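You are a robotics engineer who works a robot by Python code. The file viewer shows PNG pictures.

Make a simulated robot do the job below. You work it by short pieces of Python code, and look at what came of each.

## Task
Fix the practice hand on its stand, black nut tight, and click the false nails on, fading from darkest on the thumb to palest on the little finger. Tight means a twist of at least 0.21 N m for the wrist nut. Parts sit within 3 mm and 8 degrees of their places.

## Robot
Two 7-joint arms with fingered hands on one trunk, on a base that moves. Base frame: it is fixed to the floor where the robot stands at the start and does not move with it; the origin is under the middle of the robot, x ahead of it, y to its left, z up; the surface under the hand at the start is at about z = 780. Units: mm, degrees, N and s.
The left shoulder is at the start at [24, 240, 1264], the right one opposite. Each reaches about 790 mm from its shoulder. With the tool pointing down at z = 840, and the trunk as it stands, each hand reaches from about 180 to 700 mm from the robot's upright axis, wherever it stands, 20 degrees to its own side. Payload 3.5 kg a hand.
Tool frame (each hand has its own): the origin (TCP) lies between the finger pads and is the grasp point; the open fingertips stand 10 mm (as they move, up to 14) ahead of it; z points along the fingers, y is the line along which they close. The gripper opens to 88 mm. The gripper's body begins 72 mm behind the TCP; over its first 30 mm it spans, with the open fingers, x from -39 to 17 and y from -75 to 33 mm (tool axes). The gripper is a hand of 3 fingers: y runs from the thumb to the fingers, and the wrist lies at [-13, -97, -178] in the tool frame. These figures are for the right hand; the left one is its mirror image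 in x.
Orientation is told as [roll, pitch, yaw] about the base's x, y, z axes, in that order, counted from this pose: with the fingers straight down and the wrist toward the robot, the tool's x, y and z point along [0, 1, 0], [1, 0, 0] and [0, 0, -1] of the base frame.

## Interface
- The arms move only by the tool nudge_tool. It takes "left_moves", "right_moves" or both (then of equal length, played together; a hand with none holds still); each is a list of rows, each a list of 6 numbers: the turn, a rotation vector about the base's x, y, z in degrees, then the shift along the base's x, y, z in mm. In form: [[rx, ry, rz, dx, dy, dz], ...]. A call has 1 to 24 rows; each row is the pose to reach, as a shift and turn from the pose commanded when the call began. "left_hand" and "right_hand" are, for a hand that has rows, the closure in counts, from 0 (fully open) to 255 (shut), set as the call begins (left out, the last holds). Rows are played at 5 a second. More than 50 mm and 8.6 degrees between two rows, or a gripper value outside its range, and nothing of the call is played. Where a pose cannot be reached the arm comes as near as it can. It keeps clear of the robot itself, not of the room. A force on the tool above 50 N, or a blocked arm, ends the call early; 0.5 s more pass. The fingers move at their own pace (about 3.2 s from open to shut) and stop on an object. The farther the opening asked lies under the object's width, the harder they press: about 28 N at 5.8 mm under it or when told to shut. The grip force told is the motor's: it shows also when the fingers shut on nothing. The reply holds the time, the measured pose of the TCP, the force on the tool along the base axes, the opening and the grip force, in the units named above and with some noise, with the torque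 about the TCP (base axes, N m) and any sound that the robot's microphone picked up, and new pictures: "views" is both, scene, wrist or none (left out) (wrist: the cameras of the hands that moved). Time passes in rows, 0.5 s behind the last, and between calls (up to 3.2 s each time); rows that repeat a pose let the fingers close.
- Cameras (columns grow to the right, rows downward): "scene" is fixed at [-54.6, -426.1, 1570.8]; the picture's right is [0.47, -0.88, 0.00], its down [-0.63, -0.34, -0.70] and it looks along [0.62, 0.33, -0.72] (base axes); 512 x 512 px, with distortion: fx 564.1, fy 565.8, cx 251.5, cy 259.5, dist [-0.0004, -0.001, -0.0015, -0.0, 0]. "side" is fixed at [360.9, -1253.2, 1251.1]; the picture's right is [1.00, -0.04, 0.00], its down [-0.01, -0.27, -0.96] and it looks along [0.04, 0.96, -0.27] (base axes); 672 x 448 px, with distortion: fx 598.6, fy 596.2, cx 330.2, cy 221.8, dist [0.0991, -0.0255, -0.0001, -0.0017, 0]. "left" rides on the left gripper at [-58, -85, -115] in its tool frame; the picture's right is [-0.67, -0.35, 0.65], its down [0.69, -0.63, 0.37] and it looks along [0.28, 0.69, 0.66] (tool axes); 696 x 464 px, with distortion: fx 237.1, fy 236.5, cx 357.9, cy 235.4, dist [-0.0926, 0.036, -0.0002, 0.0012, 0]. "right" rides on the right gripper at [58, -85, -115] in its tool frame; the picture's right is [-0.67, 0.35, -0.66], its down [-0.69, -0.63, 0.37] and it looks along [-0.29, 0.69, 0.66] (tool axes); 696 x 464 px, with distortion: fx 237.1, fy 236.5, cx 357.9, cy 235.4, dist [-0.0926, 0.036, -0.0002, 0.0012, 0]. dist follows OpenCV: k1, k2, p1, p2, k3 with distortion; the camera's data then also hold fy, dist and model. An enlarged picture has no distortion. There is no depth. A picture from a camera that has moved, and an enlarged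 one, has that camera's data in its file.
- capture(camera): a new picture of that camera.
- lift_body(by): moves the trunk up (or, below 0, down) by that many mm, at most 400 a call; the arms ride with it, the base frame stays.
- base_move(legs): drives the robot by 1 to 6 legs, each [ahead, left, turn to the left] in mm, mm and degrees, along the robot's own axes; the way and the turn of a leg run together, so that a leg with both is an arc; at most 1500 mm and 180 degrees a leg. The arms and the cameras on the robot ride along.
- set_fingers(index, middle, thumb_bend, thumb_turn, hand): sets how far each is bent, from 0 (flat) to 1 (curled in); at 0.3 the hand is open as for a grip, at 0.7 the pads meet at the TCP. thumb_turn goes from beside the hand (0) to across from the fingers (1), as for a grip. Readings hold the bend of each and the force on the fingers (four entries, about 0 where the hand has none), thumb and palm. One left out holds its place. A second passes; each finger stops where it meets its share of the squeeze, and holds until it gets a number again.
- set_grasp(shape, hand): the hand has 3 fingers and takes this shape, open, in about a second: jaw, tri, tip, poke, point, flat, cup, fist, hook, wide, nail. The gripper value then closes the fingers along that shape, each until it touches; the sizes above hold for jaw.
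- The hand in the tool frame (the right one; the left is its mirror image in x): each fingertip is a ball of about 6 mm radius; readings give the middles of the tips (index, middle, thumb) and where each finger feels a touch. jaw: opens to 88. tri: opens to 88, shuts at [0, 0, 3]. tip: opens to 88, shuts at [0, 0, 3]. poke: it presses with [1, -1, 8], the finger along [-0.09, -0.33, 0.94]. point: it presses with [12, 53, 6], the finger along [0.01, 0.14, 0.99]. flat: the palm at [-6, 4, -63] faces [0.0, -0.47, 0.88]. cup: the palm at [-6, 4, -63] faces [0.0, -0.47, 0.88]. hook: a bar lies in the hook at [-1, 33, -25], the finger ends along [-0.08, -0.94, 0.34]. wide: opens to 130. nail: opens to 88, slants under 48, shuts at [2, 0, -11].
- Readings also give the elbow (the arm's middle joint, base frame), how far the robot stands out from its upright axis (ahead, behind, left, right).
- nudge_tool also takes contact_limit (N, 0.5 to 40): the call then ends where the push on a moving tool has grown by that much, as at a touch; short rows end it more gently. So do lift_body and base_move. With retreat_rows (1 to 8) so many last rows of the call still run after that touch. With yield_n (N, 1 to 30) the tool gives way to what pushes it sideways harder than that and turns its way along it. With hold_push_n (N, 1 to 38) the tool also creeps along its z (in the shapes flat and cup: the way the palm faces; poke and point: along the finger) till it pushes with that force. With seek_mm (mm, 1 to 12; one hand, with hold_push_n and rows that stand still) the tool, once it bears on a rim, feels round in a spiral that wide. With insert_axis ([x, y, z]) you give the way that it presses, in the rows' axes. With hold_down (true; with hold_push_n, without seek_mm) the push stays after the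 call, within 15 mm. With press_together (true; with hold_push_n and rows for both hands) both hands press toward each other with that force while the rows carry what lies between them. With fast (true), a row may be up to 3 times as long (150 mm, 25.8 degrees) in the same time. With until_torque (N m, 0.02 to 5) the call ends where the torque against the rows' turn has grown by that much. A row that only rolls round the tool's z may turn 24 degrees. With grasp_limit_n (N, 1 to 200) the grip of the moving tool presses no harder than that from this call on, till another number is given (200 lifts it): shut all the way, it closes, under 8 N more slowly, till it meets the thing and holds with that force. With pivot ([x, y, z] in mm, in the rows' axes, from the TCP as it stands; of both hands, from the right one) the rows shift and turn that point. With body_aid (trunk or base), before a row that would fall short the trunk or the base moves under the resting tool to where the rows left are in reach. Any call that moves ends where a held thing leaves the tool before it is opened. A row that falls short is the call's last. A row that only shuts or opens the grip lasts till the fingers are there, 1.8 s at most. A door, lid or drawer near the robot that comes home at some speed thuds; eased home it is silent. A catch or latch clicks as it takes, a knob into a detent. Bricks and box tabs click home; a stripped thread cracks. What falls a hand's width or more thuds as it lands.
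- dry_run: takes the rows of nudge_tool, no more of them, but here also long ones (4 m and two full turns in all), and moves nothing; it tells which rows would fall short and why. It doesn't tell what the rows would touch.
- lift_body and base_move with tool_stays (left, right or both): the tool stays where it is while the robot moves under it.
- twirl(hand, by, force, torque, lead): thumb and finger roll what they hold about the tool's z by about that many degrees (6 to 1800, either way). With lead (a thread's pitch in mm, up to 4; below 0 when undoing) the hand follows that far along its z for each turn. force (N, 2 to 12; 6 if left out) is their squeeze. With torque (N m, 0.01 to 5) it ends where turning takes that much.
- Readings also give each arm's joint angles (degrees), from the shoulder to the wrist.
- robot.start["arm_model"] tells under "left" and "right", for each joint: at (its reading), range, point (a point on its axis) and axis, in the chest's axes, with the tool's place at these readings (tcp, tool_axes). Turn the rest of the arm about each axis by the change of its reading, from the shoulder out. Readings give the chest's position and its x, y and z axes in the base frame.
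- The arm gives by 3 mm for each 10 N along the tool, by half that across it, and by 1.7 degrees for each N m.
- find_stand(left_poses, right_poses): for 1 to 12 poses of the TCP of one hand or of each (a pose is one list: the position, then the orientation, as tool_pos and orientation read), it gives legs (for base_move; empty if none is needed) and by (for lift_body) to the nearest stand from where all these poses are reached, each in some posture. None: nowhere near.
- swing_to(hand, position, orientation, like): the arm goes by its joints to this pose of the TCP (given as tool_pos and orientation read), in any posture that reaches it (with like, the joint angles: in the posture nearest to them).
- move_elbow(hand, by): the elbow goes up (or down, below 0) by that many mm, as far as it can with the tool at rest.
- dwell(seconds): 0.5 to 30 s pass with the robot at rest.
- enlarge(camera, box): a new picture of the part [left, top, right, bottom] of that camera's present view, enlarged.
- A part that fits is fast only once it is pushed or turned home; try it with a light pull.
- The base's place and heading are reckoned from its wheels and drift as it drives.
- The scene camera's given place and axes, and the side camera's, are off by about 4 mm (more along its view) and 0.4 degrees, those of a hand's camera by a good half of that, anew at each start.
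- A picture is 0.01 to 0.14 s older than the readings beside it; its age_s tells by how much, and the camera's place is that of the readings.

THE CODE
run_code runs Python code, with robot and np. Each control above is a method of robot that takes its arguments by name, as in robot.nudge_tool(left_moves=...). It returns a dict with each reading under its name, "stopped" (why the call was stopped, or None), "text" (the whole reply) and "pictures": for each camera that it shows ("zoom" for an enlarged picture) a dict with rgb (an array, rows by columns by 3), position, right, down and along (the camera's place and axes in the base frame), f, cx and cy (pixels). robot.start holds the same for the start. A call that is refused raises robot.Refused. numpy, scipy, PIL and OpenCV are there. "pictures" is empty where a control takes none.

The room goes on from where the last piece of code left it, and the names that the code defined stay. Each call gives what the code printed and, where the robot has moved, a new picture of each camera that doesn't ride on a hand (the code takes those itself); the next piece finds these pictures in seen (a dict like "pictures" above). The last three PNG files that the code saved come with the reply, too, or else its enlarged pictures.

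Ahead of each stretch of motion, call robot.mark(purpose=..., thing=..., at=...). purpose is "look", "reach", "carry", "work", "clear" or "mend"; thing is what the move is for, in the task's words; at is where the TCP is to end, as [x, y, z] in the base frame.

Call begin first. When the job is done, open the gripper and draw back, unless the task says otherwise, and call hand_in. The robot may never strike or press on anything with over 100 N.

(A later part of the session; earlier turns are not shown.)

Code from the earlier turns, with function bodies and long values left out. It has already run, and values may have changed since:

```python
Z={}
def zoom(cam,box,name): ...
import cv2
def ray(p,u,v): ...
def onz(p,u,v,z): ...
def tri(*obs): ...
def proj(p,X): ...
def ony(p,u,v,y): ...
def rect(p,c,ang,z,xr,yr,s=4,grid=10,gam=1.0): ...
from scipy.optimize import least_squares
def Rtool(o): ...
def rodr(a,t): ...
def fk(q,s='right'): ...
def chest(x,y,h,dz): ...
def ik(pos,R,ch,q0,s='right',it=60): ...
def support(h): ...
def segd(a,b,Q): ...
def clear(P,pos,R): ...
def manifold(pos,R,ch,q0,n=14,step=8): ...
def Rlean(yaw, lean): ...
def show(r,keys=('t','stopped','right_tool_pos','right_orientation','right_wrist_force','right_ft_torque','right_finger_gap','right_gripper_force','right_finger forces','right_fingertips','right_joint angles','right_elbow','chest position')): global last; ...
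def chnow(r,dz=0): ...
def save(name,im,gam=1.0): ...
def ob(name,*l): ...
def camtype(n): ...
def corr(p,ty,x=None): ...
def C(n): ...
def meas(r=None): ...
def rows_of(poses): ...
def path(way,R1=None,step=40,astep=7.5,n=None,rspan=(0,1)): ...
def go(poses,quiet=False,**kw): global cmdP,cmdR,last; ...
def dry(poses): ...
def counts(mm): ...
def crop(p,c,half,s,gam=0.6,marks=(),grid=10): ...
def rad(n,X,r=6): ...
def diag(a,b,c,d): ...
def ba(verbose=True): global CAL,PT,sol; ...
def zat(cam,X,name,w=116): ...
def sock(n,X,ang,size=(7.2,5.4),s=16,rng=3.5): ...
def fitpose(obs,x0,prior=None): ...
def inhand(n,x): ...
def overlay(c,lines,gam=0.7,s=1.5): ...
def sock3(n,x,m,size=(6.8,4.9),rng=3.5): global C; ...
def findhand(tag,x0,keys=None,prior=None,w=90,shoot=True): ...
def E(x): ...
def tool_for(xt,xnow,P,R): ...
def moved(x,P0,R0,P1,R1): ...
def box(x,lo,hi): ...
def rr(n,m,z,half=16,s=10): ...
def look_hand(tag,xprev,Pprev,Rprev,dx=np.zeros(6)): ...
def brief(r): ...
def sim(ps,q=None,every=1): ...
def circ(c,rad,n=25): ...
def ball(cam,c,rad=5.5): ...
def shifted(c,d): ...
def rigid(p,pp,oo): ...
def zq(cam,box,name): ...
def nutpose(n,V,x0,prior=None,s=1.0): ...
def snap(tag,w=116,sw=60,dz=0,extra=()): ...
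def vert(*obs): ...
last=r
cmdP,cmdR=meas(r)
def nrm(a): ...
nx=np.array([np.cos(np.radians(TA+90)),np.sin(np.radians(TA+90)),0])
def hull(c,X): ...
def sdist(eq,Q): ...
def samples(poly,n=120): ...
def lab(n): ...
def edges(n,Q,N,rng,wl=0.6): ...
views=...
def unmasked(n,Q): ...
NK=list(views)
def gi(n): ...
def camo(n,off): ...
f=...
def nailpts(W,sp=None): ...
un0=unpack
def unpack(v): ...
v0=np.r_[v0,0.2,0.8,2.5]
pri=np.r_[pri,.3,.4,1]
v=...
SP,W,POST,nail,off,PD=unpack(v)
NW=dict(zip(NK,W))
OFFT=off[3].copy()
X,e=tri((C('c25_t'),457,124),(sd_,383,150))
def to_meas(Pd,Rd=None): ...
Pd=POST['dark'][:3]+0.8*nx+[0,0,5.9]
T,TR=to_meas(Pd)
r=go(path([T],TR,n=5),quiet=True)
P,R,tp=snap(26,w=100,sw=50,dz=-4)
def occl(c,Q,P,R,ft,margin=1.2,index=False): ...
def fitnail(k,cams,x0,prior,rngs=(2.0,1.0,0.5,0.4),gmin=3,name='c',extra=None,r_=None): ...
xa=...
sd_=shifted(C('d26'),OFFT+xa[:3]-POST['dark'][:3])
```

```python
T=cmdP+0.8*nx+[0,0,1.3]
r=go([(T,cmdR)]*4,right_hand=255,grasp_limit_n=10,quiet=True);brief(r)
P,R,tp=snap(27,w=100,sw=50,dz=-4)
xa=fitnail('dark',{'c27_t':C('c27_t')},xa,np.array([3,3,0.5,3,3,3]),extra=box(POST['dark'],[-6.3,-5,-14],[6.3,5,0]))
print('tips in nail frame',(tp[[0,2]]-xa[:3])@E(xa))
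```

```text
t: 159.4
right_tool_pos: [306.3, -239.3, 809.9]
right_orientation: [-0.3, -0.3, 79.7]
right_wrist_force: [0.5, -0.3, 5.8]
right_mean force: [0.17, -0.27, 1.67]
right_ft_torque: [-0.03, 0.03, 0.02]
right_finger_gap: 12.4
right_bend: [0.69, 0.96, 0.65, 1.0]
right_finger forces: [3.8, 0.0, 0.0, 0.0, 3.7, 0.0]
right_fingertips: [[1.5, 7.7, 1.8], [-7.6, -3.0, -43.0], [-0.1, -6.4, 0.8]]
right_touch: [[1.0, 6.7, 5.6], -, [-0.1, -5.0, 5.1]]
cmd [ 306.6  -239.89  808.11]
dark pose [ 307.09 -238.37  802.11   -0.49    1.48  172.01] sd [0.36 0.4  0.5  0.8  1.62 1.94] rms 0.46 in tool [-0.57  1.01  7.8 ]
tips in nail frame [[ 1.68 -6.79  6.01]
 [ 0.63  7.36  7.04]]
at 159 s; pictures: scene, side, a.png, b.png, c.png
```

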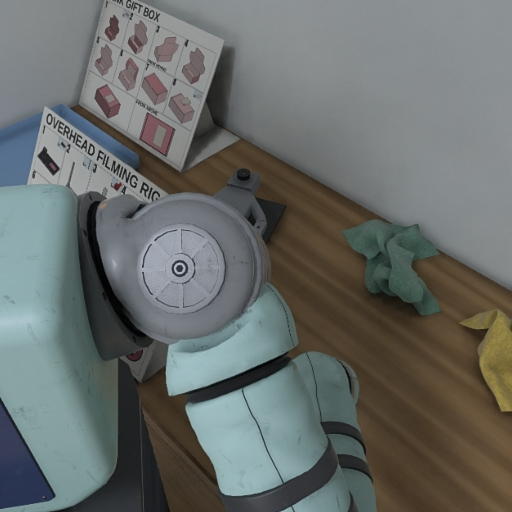

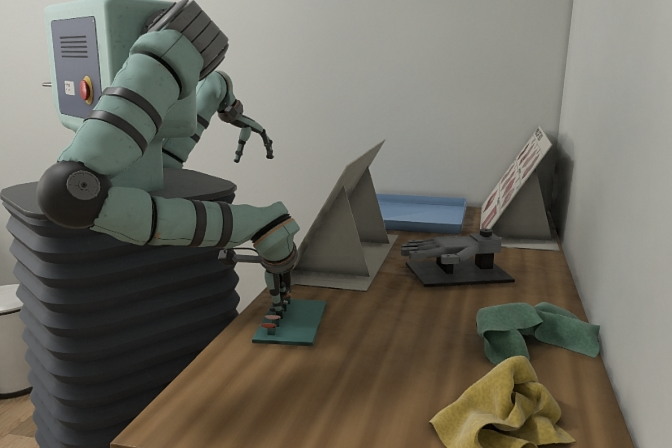

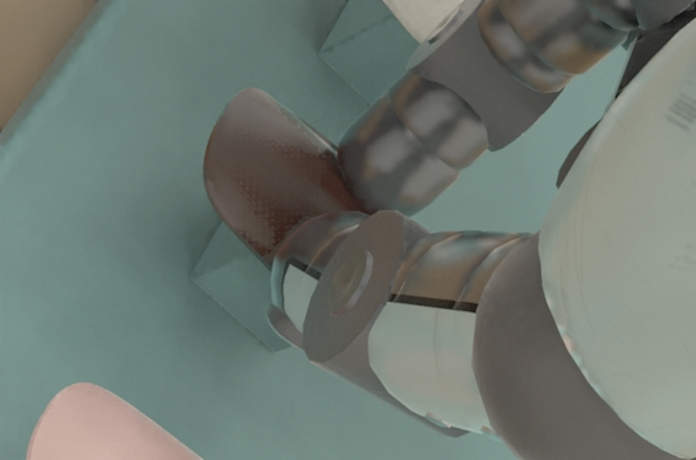

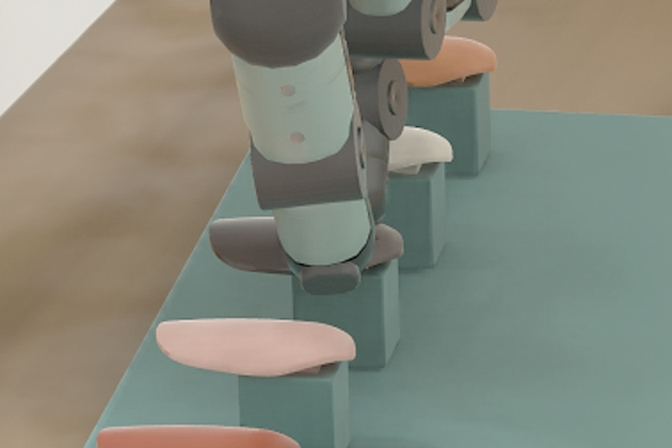

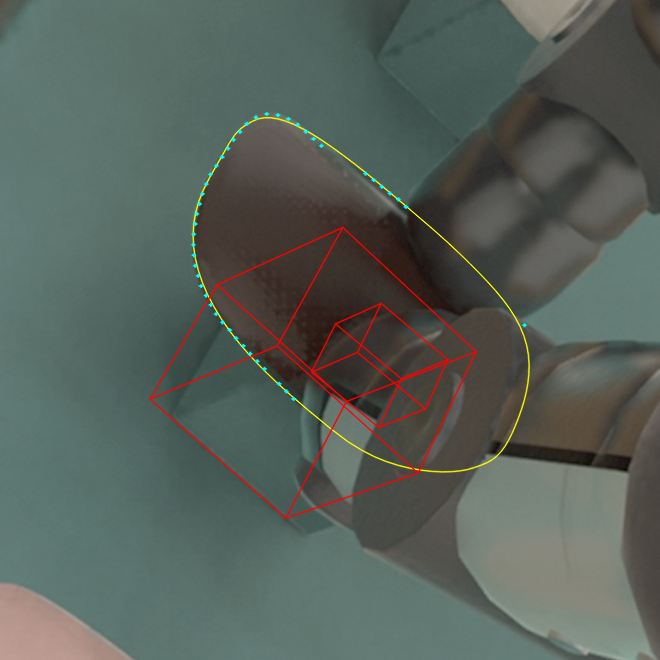

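```python
robot.mark(purpose='mend',thing='darkest false nail',at=[305,-238.6,806])
r=go([(cmdP,cmdR)],right_hand=counts(22),quiet=True);brief(r)
T=cmdP+1.2*nx+[0,0,-1.5]
r=go([(T,cmdR)]*2,quiet=True);brief(r)
P,R,tp=snap(28,w=100,sw=50,dz=-4)
xa=fitnail('dark',{'c28_t':C('c28_t')},POST['dark']+[.5,.3,0,0,0,0],np.array([3,3,0.5,1,1,1]),extra=box(POST['dark'],[-6.3,-5,-14],[6.3,5,0]))
print('tips in nail frame',(tp[[0,2]]-xa[:3])@E(xa))
```

```text
t: 161.5
right_tool_pos: [306.2, -239.4, 810.3]
right_orientation: [-0.3, -0.3, 79.7]
right_wrist_force: [0.7, 0.8, -0.1]
right_mean force: [0.3, 0.07, 0.56]
right_ft_torque: [0.03, -0.02, -0.01]
right_finger_gap: 23.9
right_bend: [0.59, 0.94, 0.59, 1.0]
right_finger forces: [0.0, 0.0, 0.0, 0.0, 0.0, 0.0]
right_fingertips: [[0.3, 17.7, 3.7], [-7.9, -3.5, -40.6], [-0.9, -17.8, 1.5]]
cmd [ 306.6  -239.89  808.11]
t: 162.1
right_tool_pos: [303.0, -240.3, 807.9]
right_orientation: [-0.3, -0.3, 79.7]
right_wrist_force: [0.3, -0.6, 0.5]
right_ft_torque: [-0.01, -0.01, 0.0]
right_finger_gap: 23.5
right_bend: [0.59, 0.93, 0.59, 1.0]
right_finger forces: [0.1, 0.0, 0.1, 0.0, 0.1, 0.0]
right_fingertips: [[0.5, 16.7, 2.6], [-8.0, -2.7, -39.7], [-0.9, -17.8, 1.5]]
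cmd [ 305.42 -239.69  806.61]
dark pose [ 305.62 -239.52  801.99   -0.43    0.16  170.4 ] sd [0.27 0.29 0.41 0.55 0.48 0.67] rms 0.45 in tool [-2.4   1.21  5.93]
tips in nail frame [[  2.72 -15.53   3.29]
 [  1.75  18.98   4.47]]
at 162 s; pictures: scene, side, a.png, b.png, c.png
```

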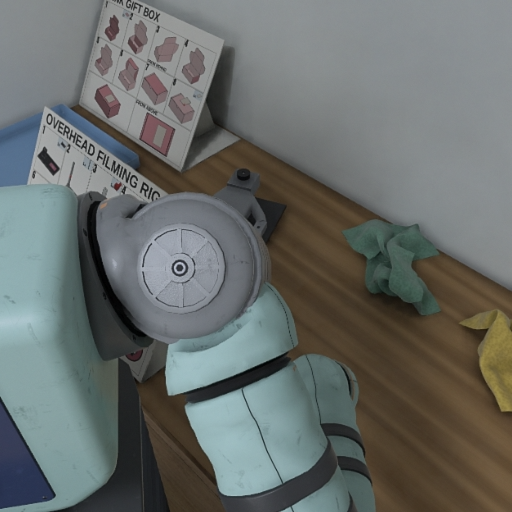

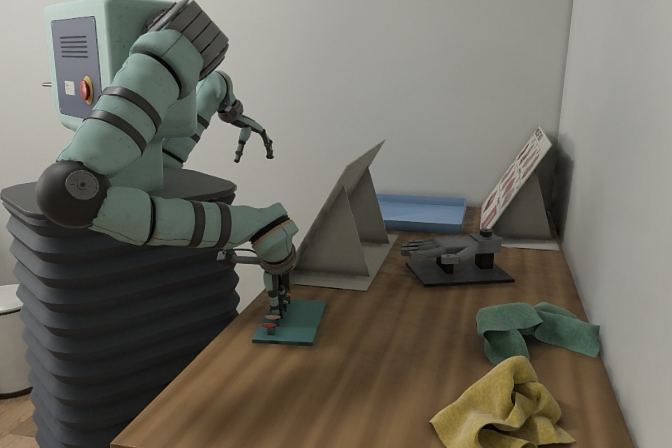

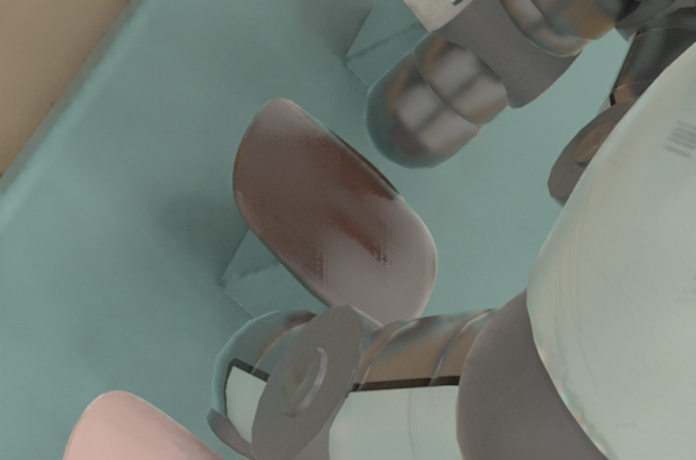

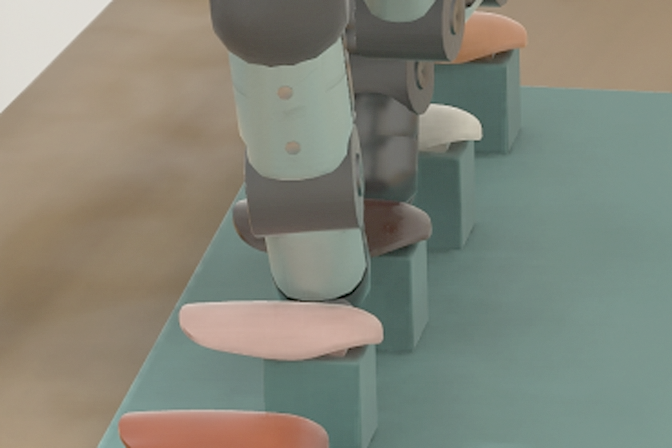

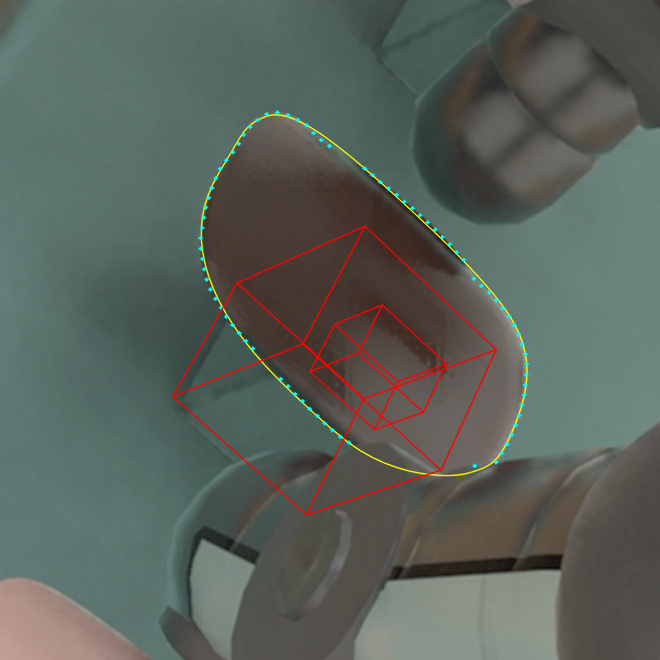

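```python
def at_nail(k,tag,x0):
    P,R,tp=snap(tag,w=100,sw=50,dz=-4);n='c%s_t'%tag
    x=fitnail(k,{n:C(n)},x0,np.array([3,3,0.6,.3,.3,.7]));g=(P+R@[0,0,3.0]-x[:3])@E(x);print('pinch centre in nail frame',g);return x,g
r=go([(cmdP+[1.3,0.8,-1.5],cmdR)],quiet=True);brief(r)
xa,g=at_nail('dark',29,np.r_[xa[:2],POST['dark'][2:]])
if 0.2<g[2]<2.6 and -1<g[0]<3:
    r=go([(cmdP,cmdR)]*4,right_hand=255,grasp_limit_n=6,quiet=True);brief(r)
    P,R,tp=snap(30,w=100,sw=50,dz=-4)
    xa=fitnail('dark',{'c30_t':C('c30_t')},xa,np.array([1,1,0.5,3,3,3]))
    print('tips in nail frame',(tp[[0,2]]-xa[:3])@E(xa))
```

```text
t: 162.6
right_tool_pos: [306.7, -239.9, 807.5]
right_orientation: [-0.3, -0.3, 79.7]
right_wrist_force: [0.4, 0.4, 0.2]
right_ft_torque: [-0.02, 0.02, 0.01]
right_finger_gap: 23.5
right_bend: [0.59, 0.93, 0.59, 1.0]
right_finger forces: [0.0, 0.0, 0.1, 0.0, 0.0, 0.1]
right_fingertips: [[0.5, 16.7, 2.6], [-8.0, -2.7, -39.7], [-0.9, -17.8, 1.5]]
cmd [ 306.72 -238.89  805.11]
dark pose [ 307.13 -239.74  802.98   -0.1     0.08  170.19] sd [0.26 0.28 0.43 0.29 0.28 0.48] rms 0.44 in tool [-0.37  0.21  4.52]
pinch centre in nail frame [0.38 0.22 1.52]
t: 164.4
right_tool_pos: [306.5, -239.7, 807.2]
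right_orientation: [-0.3, -0.2, 79.7]
right_wrist_force: [-0.1, 0.1, 0.0]
right_mean force: [0.03, -0.02, -0.13]
right_ft_torque: [-0.01, 0.03, 0.02]
right_finger_gap: 9.0
right_bend: [0.66, 0.99, 0.64, 1.0]
right_finger forces: [5.4, 0.1, 0.1, 0.0, 5.2, 0.1]
right_fingertips: [[0.7, 9.0, 4.3], [-6.9, -2.0, -47.0], [0.2, -13.5, 2.9]]
right_touch: [[1.2, 5.5, 0.9], -, [1.0, -9.6, 3.7]]
cmd [ 306.72 -238.89  805.11]
dark pose [ 307.38 -239.48  803.13  -12.57    1.64  169.69] sd [0.3  0.34 0.45 1.19 0.76 1.22] rms 0.65 in tool [-0.8   0.36  4.08]
tips in nail frame [[ 1.51 -8.4  -2.03]
 [ 0.97 13.28  4.14]]
at 164 s; pictures: scene, side, a.png, b.png, c.png
```

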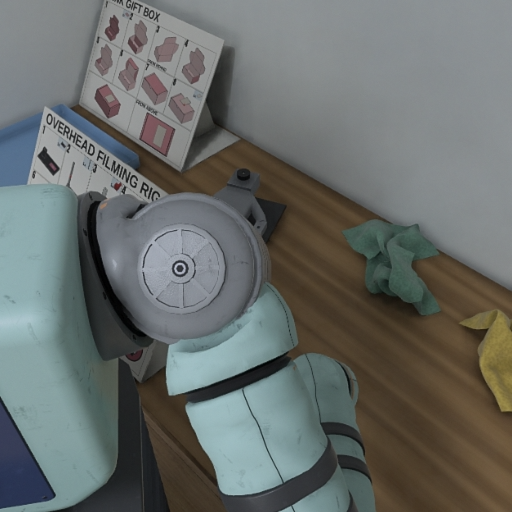

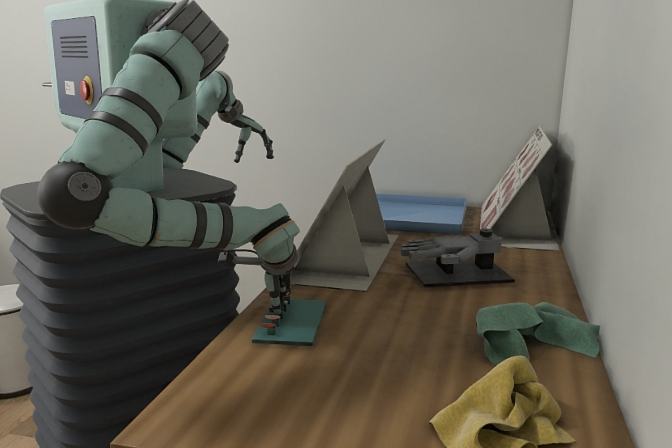

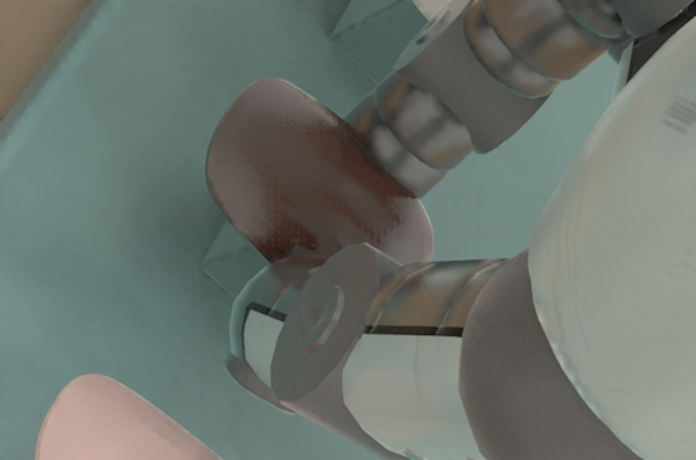

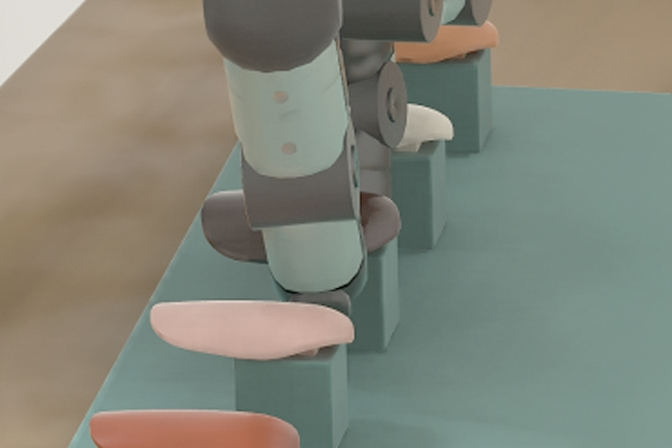

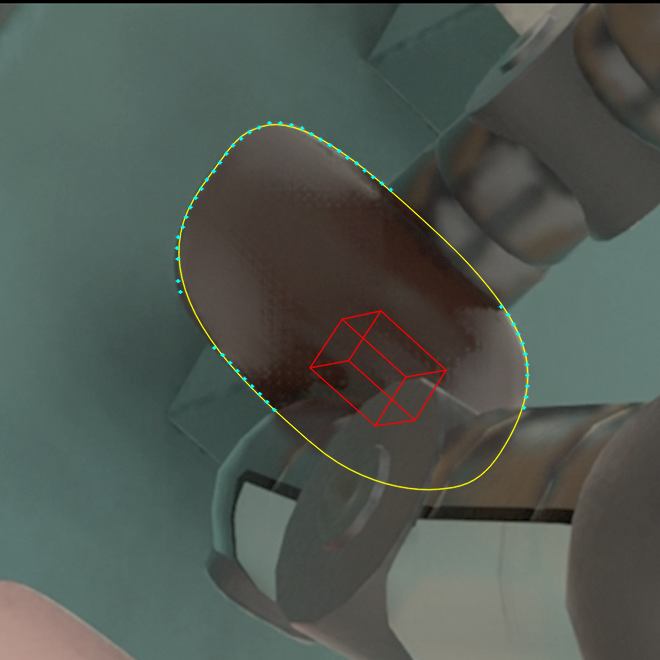

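```python
r=go([(cmdP,cmdR)],right_hand=counts(22),quiet=True);print(r['right_finger forces'])
r=go(path([cmdP+[0,0,16]],n=2),quiet=True);print(r['right_tool_pos'])
r=robot.set_grasp(shape='nail',hand='right');last=r;print(r['right_fingertips'],r['right_finger forces'])
r=go([(cmdP,cmdR)],right_hand=counts(26),quiet=True);brief(r)
P,R,tp=snap(31,w=150,sw=70,dz=0)
xa=fitnail('dark',{'c31_t':C('c31_t')},POST['dark']+[.5,0,0,0,0,0],np.array([3,3,0.6,3,3,2]))
```

```text
[0.0, 0.1, 0.0, 0.0, 0.1, 0.1]
[306.0, -240.1, 822.2]
[[-0.1, 48.0, 2.6], [-6.7, -2.8, -40.3], [-0.2, -49.0, 1.6]] [0.1, 0.1, 0.1, 0.0, 0.0, 0.1]
t: 169.7
right_tool_pos: [305.9, -240.2, 821.8]
right_orientation: [-0.3, -0.3, 79.7]
right_wrist_force: [-0.1, 0.3, -0.2]
right_mean force: [-0.17, 0.05, -0.18]
right_ft_torque: [0.02, -0.03, 0.01]
right_finger_gap: 25.6
right_bend: [0.7, 0.93, 0.5, 1.0]
right_finger forces: [0.0, 0.0, 0.0, 0.1, 0.0, 0.0]
right_fingertips: [[2.2, 18.2, -10.9], [-8.0, -3.0, -39.9], [1.7, -19.6, -11.9]]
cmd [ 306.72 -238.89  821.11]
dark pose [ 306.35 -239.78  801.89    0.16    0.07  170.82] sd [0.32 0.32 0.54 0.67 0.9  0.94] rms 0.44 in tool [-0.26  0.39 19.92]
at 170 s; pictures: scene, side, a.png, b.png, c.png
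```

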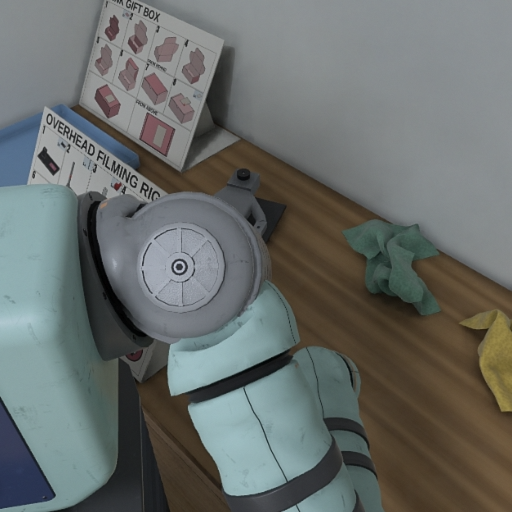

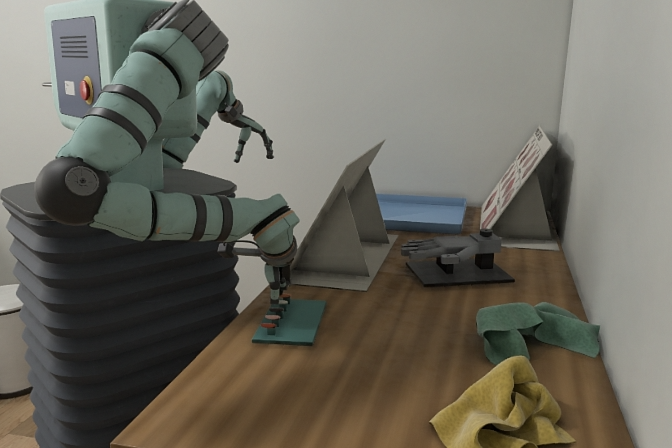

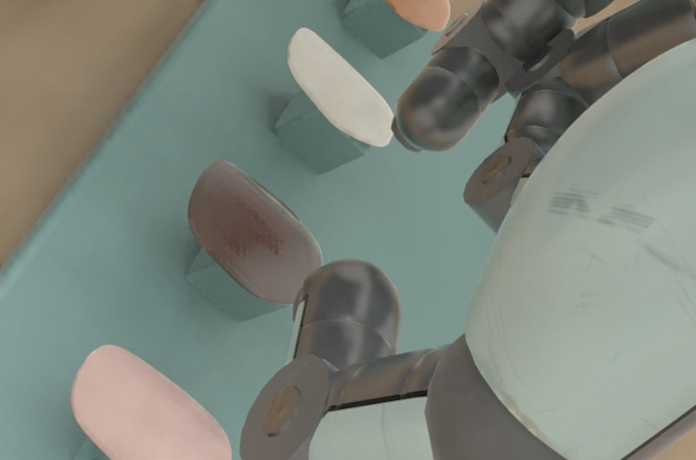

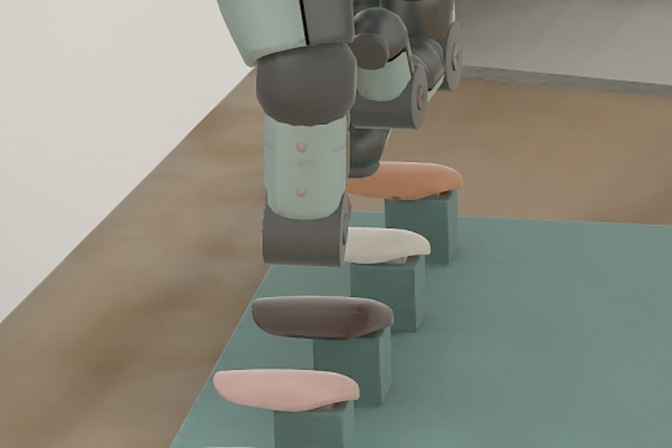

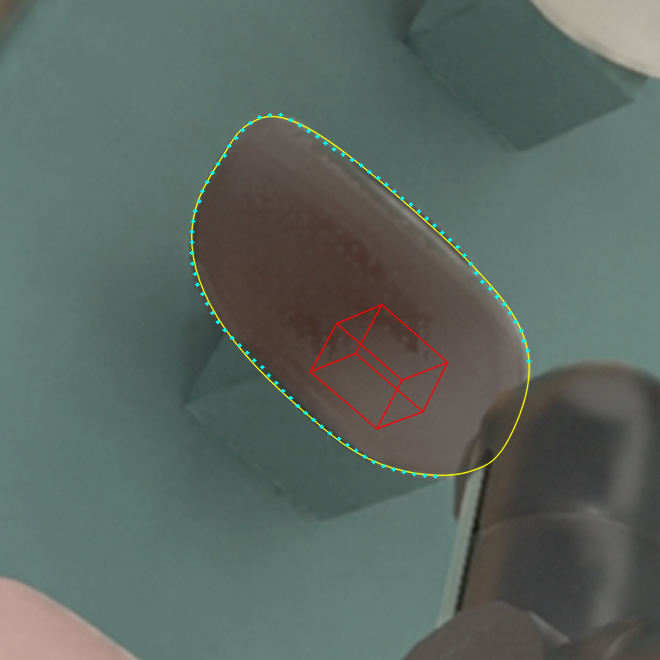

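```python
def intool(c):
    P,R=meas();q=dict(c);q.update(position=R.T@(c['position']-P),right=R.T@c['right'],down=R.T@c['down'],along=R.T@c['along']);return q
def onx(c,u,v,x):
    o,d=ray(c,u,v);return o+d*(x-o[0])/d[0]
ct=intool(C('c31_t'));st=intool(shifted(C('d31'),OFFT+[1,-1,0]))
print('thumb ball',onx(ct,350,306,1.7),'IP disc',onx(ct,281,410,9.2),'side',[ony(st,305,229,y) for y in (-34,-37,-40)])
print('index ball',onx(ct,428,118,2.2),'nail tip',onx(ct,400,141,2.2),onx(ct,392,128,5.5),onx(ct,414,151,-1))
zat('right',P+R@[2,24,-14],'c31_i',70);zat('right',P+R@[2,-28,-14],'c31_th',110)
def gridx(c,x,ys,zs): return [[[x,y,zs[0]],[x,y,zs[-1]]] for y in ys]+[[[x,ys[0],z],[x,ys[-1],z]] for z in zs]
save('a',overlay(intool(C('c31_i')),[],0.5));save('b',overlay(intool(C('c31_th')),[],0.5))
```

```text
thumb ball [  1.7  -19.19 -13.43] IP disc [  9.2  -40.71 -22.89] side [array([  0.02, -34.  , -14.65]), array([ -0.7 , -37.  , -15.95]), array([ -1.43, -40.  , -17.25])]
index ball [  2.2   15.85 -11.68] nail tip [ 2.2  13.01 -6.85] [ 5.5  11.67 -9.07] [-1.  14.1 -6.3]
at 170 s; pictures: a.png, b.png
```

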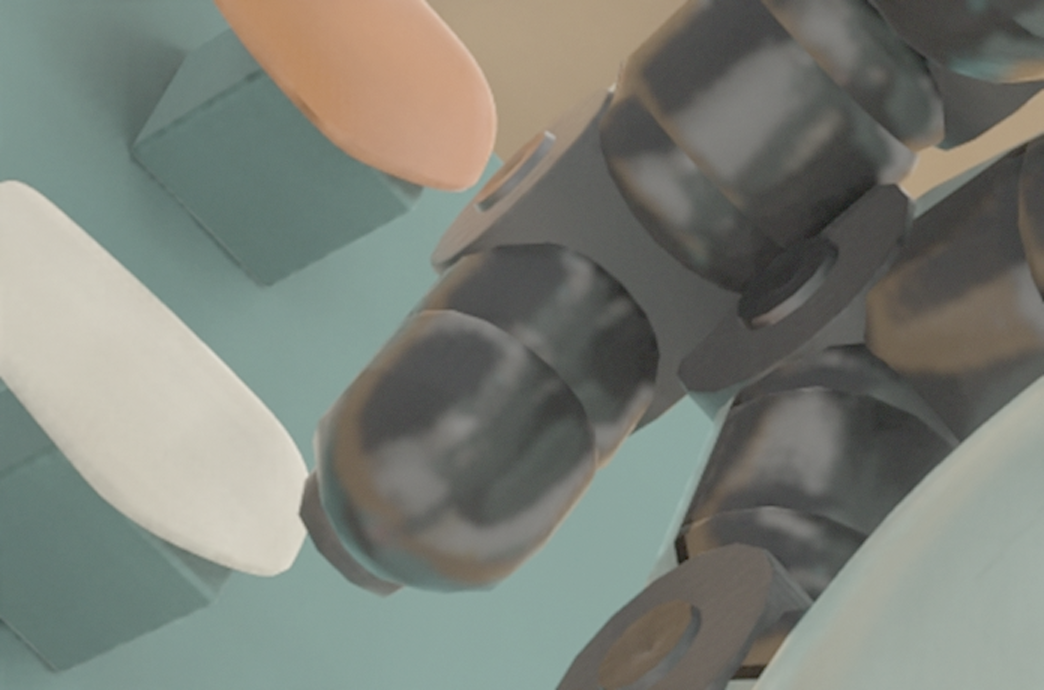

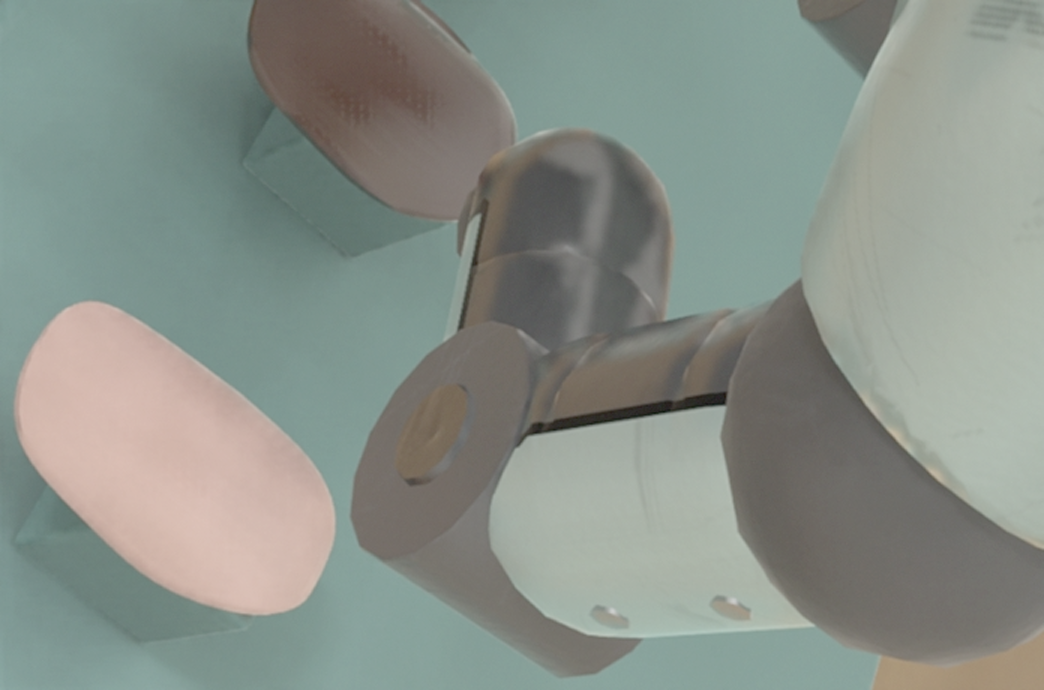

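```python
def occl(c,Q,P,R,ft,margin=0.8,index=True):
    th=np.array(ft[2])+[-.5,0,-.5];chain=[(th,5.7),(th+[0,-7,-2],6),(th+[-.5,-14,-4],6.5),(th+[-1,-20,-6.5],9),(th+[0,0,7],3.5),(th+[-2,-20,-18],7),(np.array(ft[0])+[-.3,-1,0],5.6)]
    bad=np.zeros(len(Q),bool)
    for m,rad in chain:
        X=P+R@m;ppm=c['f']/((X-c['position'])@c['along']);bad|=np.linalg.norm(Q-proj(c,X)[0],axis=1)<(rad+margin)*ppm
    return bad
def at_nail(k,tag,x0):
    P,R,tp=snap(tag,w=100,sw=50,dz=6);n='c%s_t'%tag
    x=fitnail(k,{n:C(n)},x0,np.array([3,3,0.6,.3,.3,.7]));g=(P+R@[1.5,-0.8,-11.6]-x[:3])@E(x);print('pinch centre in nail frame',g,'tips',(tp[[0,2]]-x[:3])@E(x));return x,g
Pd=np.r_[xa[:2]+[0,0.5],797.5];T=Pd+[0.8,0.3,-1.2]
r=go(path([T],n=6),right_hand=counts(17),quiet=True);brief(r);print('want',Pd)
xa,g=at_nail('dark',32,np.r_[xa[:2],POST['dark'][2:]])
```

```text
t: 171.2
right_tool_pos: [305.9, -239.5, 797.3]
right_orientation: [-0.3, -0.3, 79.7]
right_wrist_force: [-0.3, -0.1, 0.7]
right_ft_torque: [-0.04, -0.02, -0.01]
right_finger_gap: 17.1
right_bend: [0.72, 0.93, 0.5, 1.0]
right_finger forces: [0.0, 0.1, 0.0, 0.0, 0.5, 0.0]
right_fingertips: [[2.0, 14.2, -10.2], [-6.9, -3.1, -38.8], [2.0, -15.9, -11.1]]
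right_touch: [-, -, [-0.1, -34.3, -8.2]]
cmd [ 307.15 -238.98  796.3 ]
want [ 306.35 -239.28  797.5 ]
dark pose [ 305.76 -240.29  802.11   -0.18    0.    170.36] sd [0.25 0.29 0.37 0.34 0.26 0.53] rms 0.43 in tool [-0.03 -0.78 -4.82]
pinch centre in nail frame [1.56 0.02 6.77] tips [[  1.88 -14.99   5.4 ]
 [  2.24  15.11   6.24]]
at 171 s; pictures: scene, side, a.png, b.png, c.png
```

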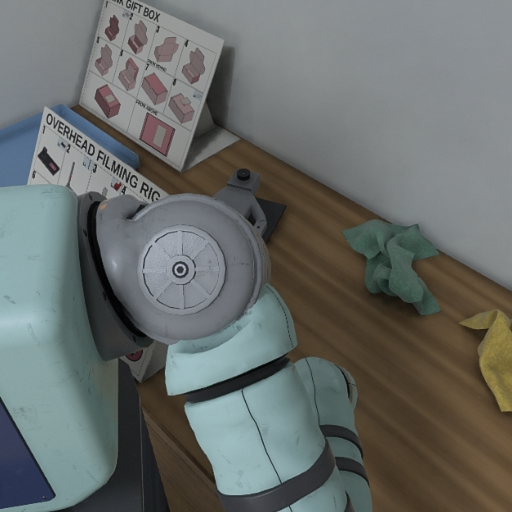

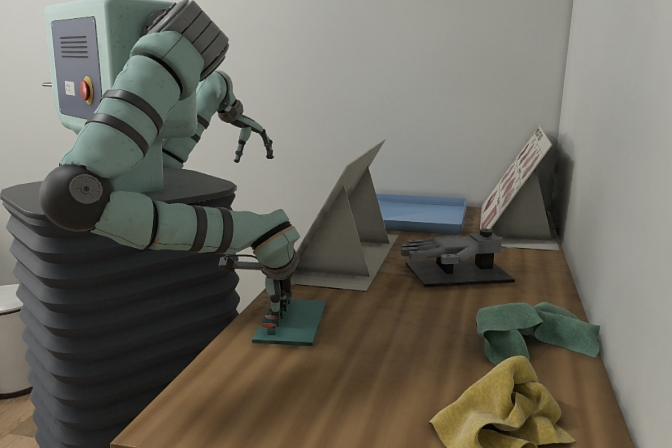

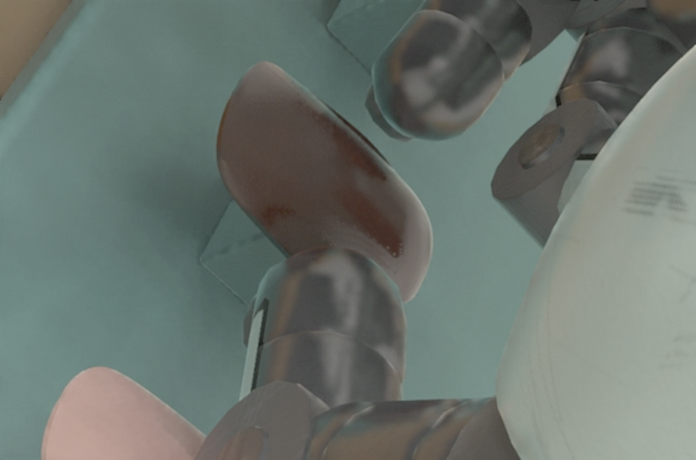

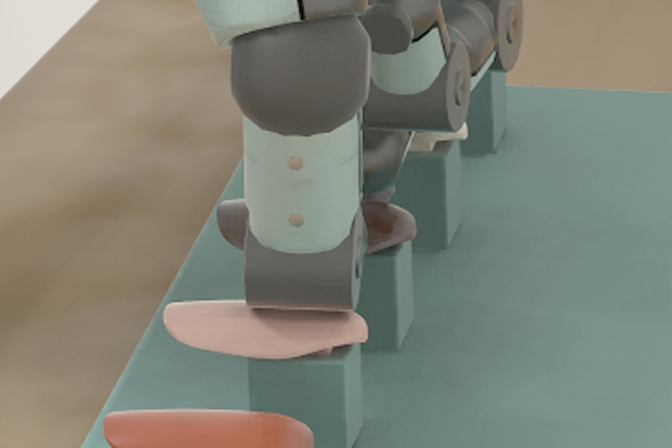

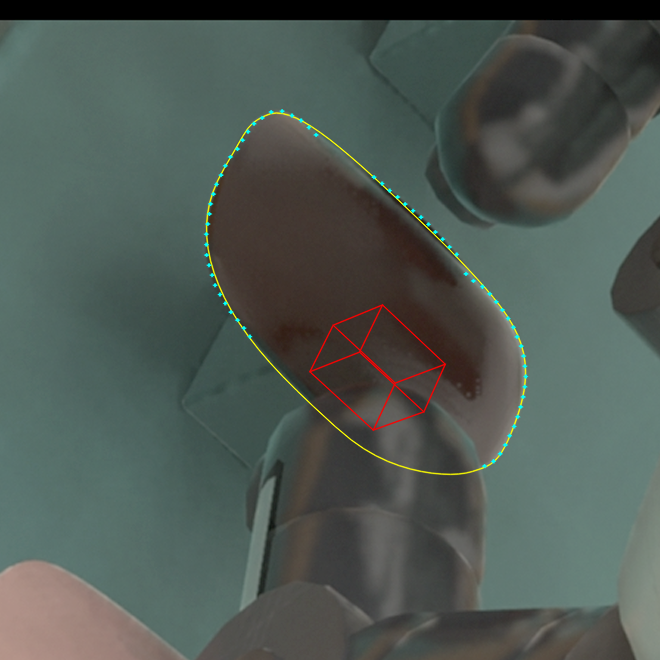

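```python
r=go([(cmdP+[0,0,1.3],cmdR)],quiet=True);print(r['right_tool_pos'],r['right_finger forces'])
xa,g=at_nail('dark',33,np.r_[xa[:2],POST['dark'][2:]])
if 7<g[2]<9.6:
    r=go([(cmdP,cmdR)]*4,right_hand=255,grasp_limit_n=5,quiet=True);brief(r)
    P,R,tp=snap(34,w=100,sw=50,dz=6)
    xa=fitnail('dark',{'c34_t':C('c34_t')},xa,np.array([1,1,1,6,4,4]))
    print('tips in nail frame',(tp[[0,2]]-xa[:3])@E(xa))
```

```text
[307.2, -240.0, 798.7] [0.1, 0.0, 0.0, 0.1, 0.0, 0.0]
dark pose [ 306.29 -240.52  802.52   -0.16    0.06  170.33] sd [0.28 0.36 0.45 0.33 0.28 0.54] rms 0.47 in tool [ 0.79 -0.66 -3.83]
pinch centre in nail frame [0.75 0.15 7.77] tips [[  0.78 -14.75   7.1 ]
 [  1.31  15.14   6.83]]
t: 174.4
right_tool_pos: [307.0, -240.2, 799.2]
right_orientation: [-0.3, -0.3, 79.7]
right_wrist_force: [0.3, -0.1, 3.4]
right_mean force: [0.02, -1.27, 3.25]
right_ft_torque: [0.01, 0.02, -0.03]
right_finger_gap: 8.8
right_bend: [0.73, 0.97, 0.5, 1.0]
right_finger forces: [4.2, 0.1, 0.1, 0.0, 5.3, 0.1]
right_fingertips: [[3.1, 11.0, -9.7], [-6.8, -3.4, -45.1], [1.9, -7.7, -13.6]]
right_touch: [[0.5, 7.7, -4.7], -, [0.5, -3.0, -7.5]]
cmd [ 307.15 -238.98  797.6 ]
dark pose [ 306.29 -239.88  802.88   -2.23    0.65  172.82] sd [0.47 0.67 0.85 0.94 1.72 2.29] rms 0.47 in tool [ 0.73  0.21 -3.69]
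tips in nail frame [[  1.74 -11.11   5.65]
 [  1.54   7.49  10.18]]
at 174 s; pictures: scene, side, a.png, b.png, c.png
```

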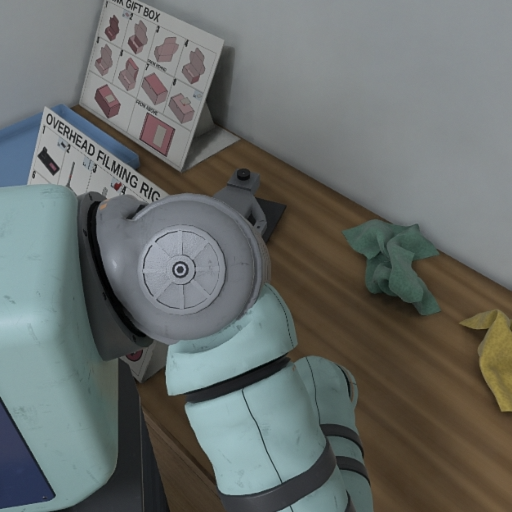

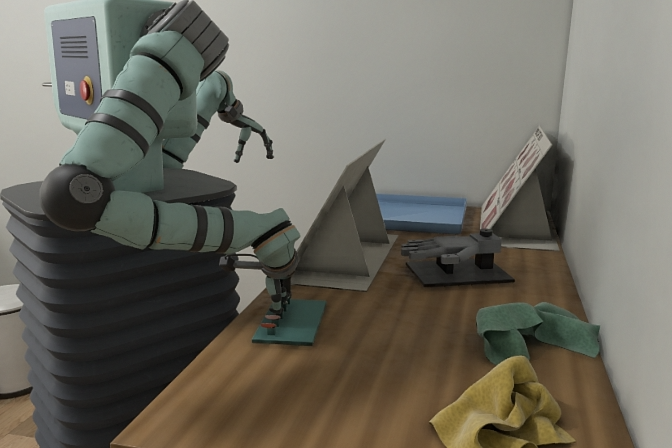

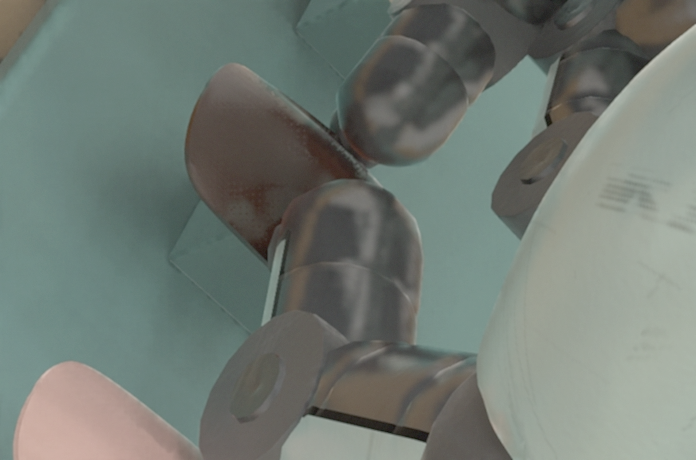

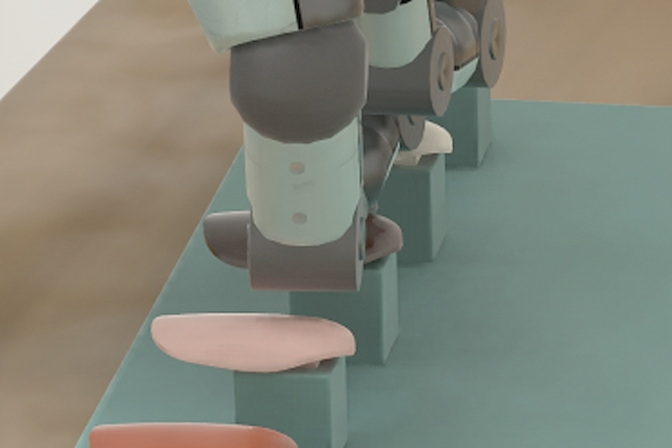

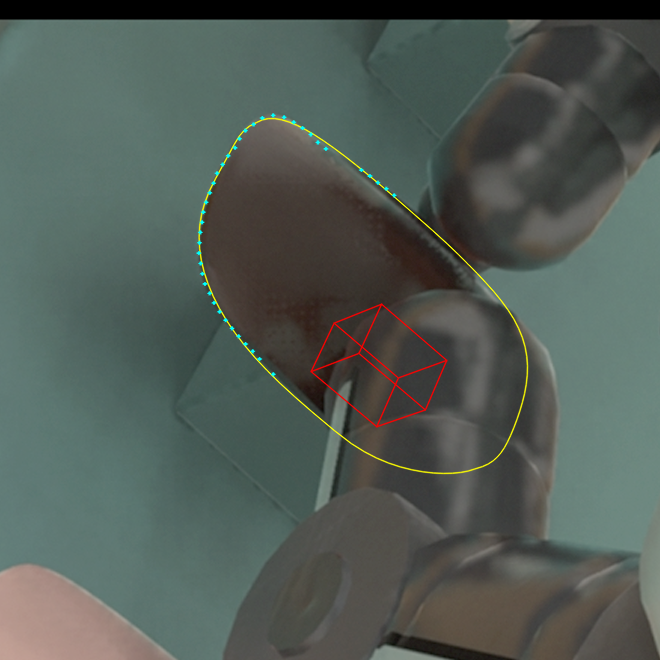

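```python
r=go([(cmdP,cmdR)],right_hand=counts(18),quiet=True);print(r['right_tool_pos'],r['right_finger forces'],r['right_fingertips'])
r=go([(cmdP+[0,0,-2.0],cmdR)],quiet=True);brief(r)
xa,g=at_nail('dark',35,np.r_[xa[:2],POST['dark'][2:]])
if 4.5<g[2]<7.0:
    r=go([(cmdP,cmdR)]*4,right_hand=255,grasp_limit_n=5,quiet=True);brief(r)
    P,R,tp=snap(36,w=100,sw=50,dz=6)
    xa=fitnail('dark',{'c36_t':C('c36_t')},xa,np.array([1,1,1,6,4,4]))
    print('tips in nail frame',(tp[[0,2]]-xa[:3])@E(xa))
```

```text
[306.7, -240.2, 798.2] [0.1, 0.1, 0.0, 0.0, 0.2, 0.0] [[1.7, 15.2, -9.7], [-6.8, -3.1, -39.7], [1.8, -16.3, -11.4]]
t: 176.0
right_tool_pos: [305.8, -239.3, 796.7]
right_orientation: [-0.3, -0.2, 79.7]
right_wrist_force: [0.8, -1.1, 2.9]
right_ft_torque: [-0.02, 0.02, -0.03]
right_finger_gap: 18.5
right_bend: [0.71, 0.93, 0.5, 1.0]
right_finger forces: [1.0, 0.0, 0.0, 0.0, 1.9, 0.1]
right_fingertips: [[1.7, 15.2, -9.7], [-6.8, -3.1, -39.7], [2.1, -16.6, -12.1]]
right_touch: [[-0.9, 31.1, -13.8], -, [-0.5, -32.7, -10.4]]
cmd [ 307.15 -238.98  795.6 ]
dark pose [ 305.49 -239.12  802.07   -0.15    0.03  171.99] sd [0.25 0.29 0.37 0.32 0.27 0.73] rms 0.56 in tool [ 0.31  0.14 -5.37]
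pinch centre in nail frame [1.26 0.9  6.22] tips [[  0.81 -15.1    4.34]
 [  2.49  16.66   6.71]]
t: 177.7
right_tool_pos: [304.9, -238.2, 795.6]
right_orientation: [-0.3, -0.3, 79.7]
right_wrist_force: [0.2, 0.5, 2.8]
right_mean force: [0.38, 0.69, 3.16]
right_ft_torque: [0.02, 0.01, -0.04]
right_finger_gap: 10.0
right_bend: [0.74, 0.99, 0.5, 1.0]
right_finger forces: [5.8, 0.0, 0.0, 0.0, 4.1, 0.0]
right_fingertips: [[1.6, 10.3, -10.0], [-7.1, -2.2, -46.5], [1.1, -12.6, -11.6]]
right_touch: [[1.0, 6.1, -6.4], -, [2.2, -9.0, -6.8]]
cmd [ 307.15 -238.98  795.6 ]
dark pose [ 304.09 -239.49  801.13   -0.66   -0.05  171.9 ] sd [0.61 0.66 0.89 0.96 0.83 1.39] rms 0.45 in tool [ 0.54 -1.39 -5.54]
tips in nail frame [[  0.64 -11.75   4.38]
 [  1.03  11.14   6.13]]
at 178 s; pictures: scene, side, a.png, b.png, c.png
```

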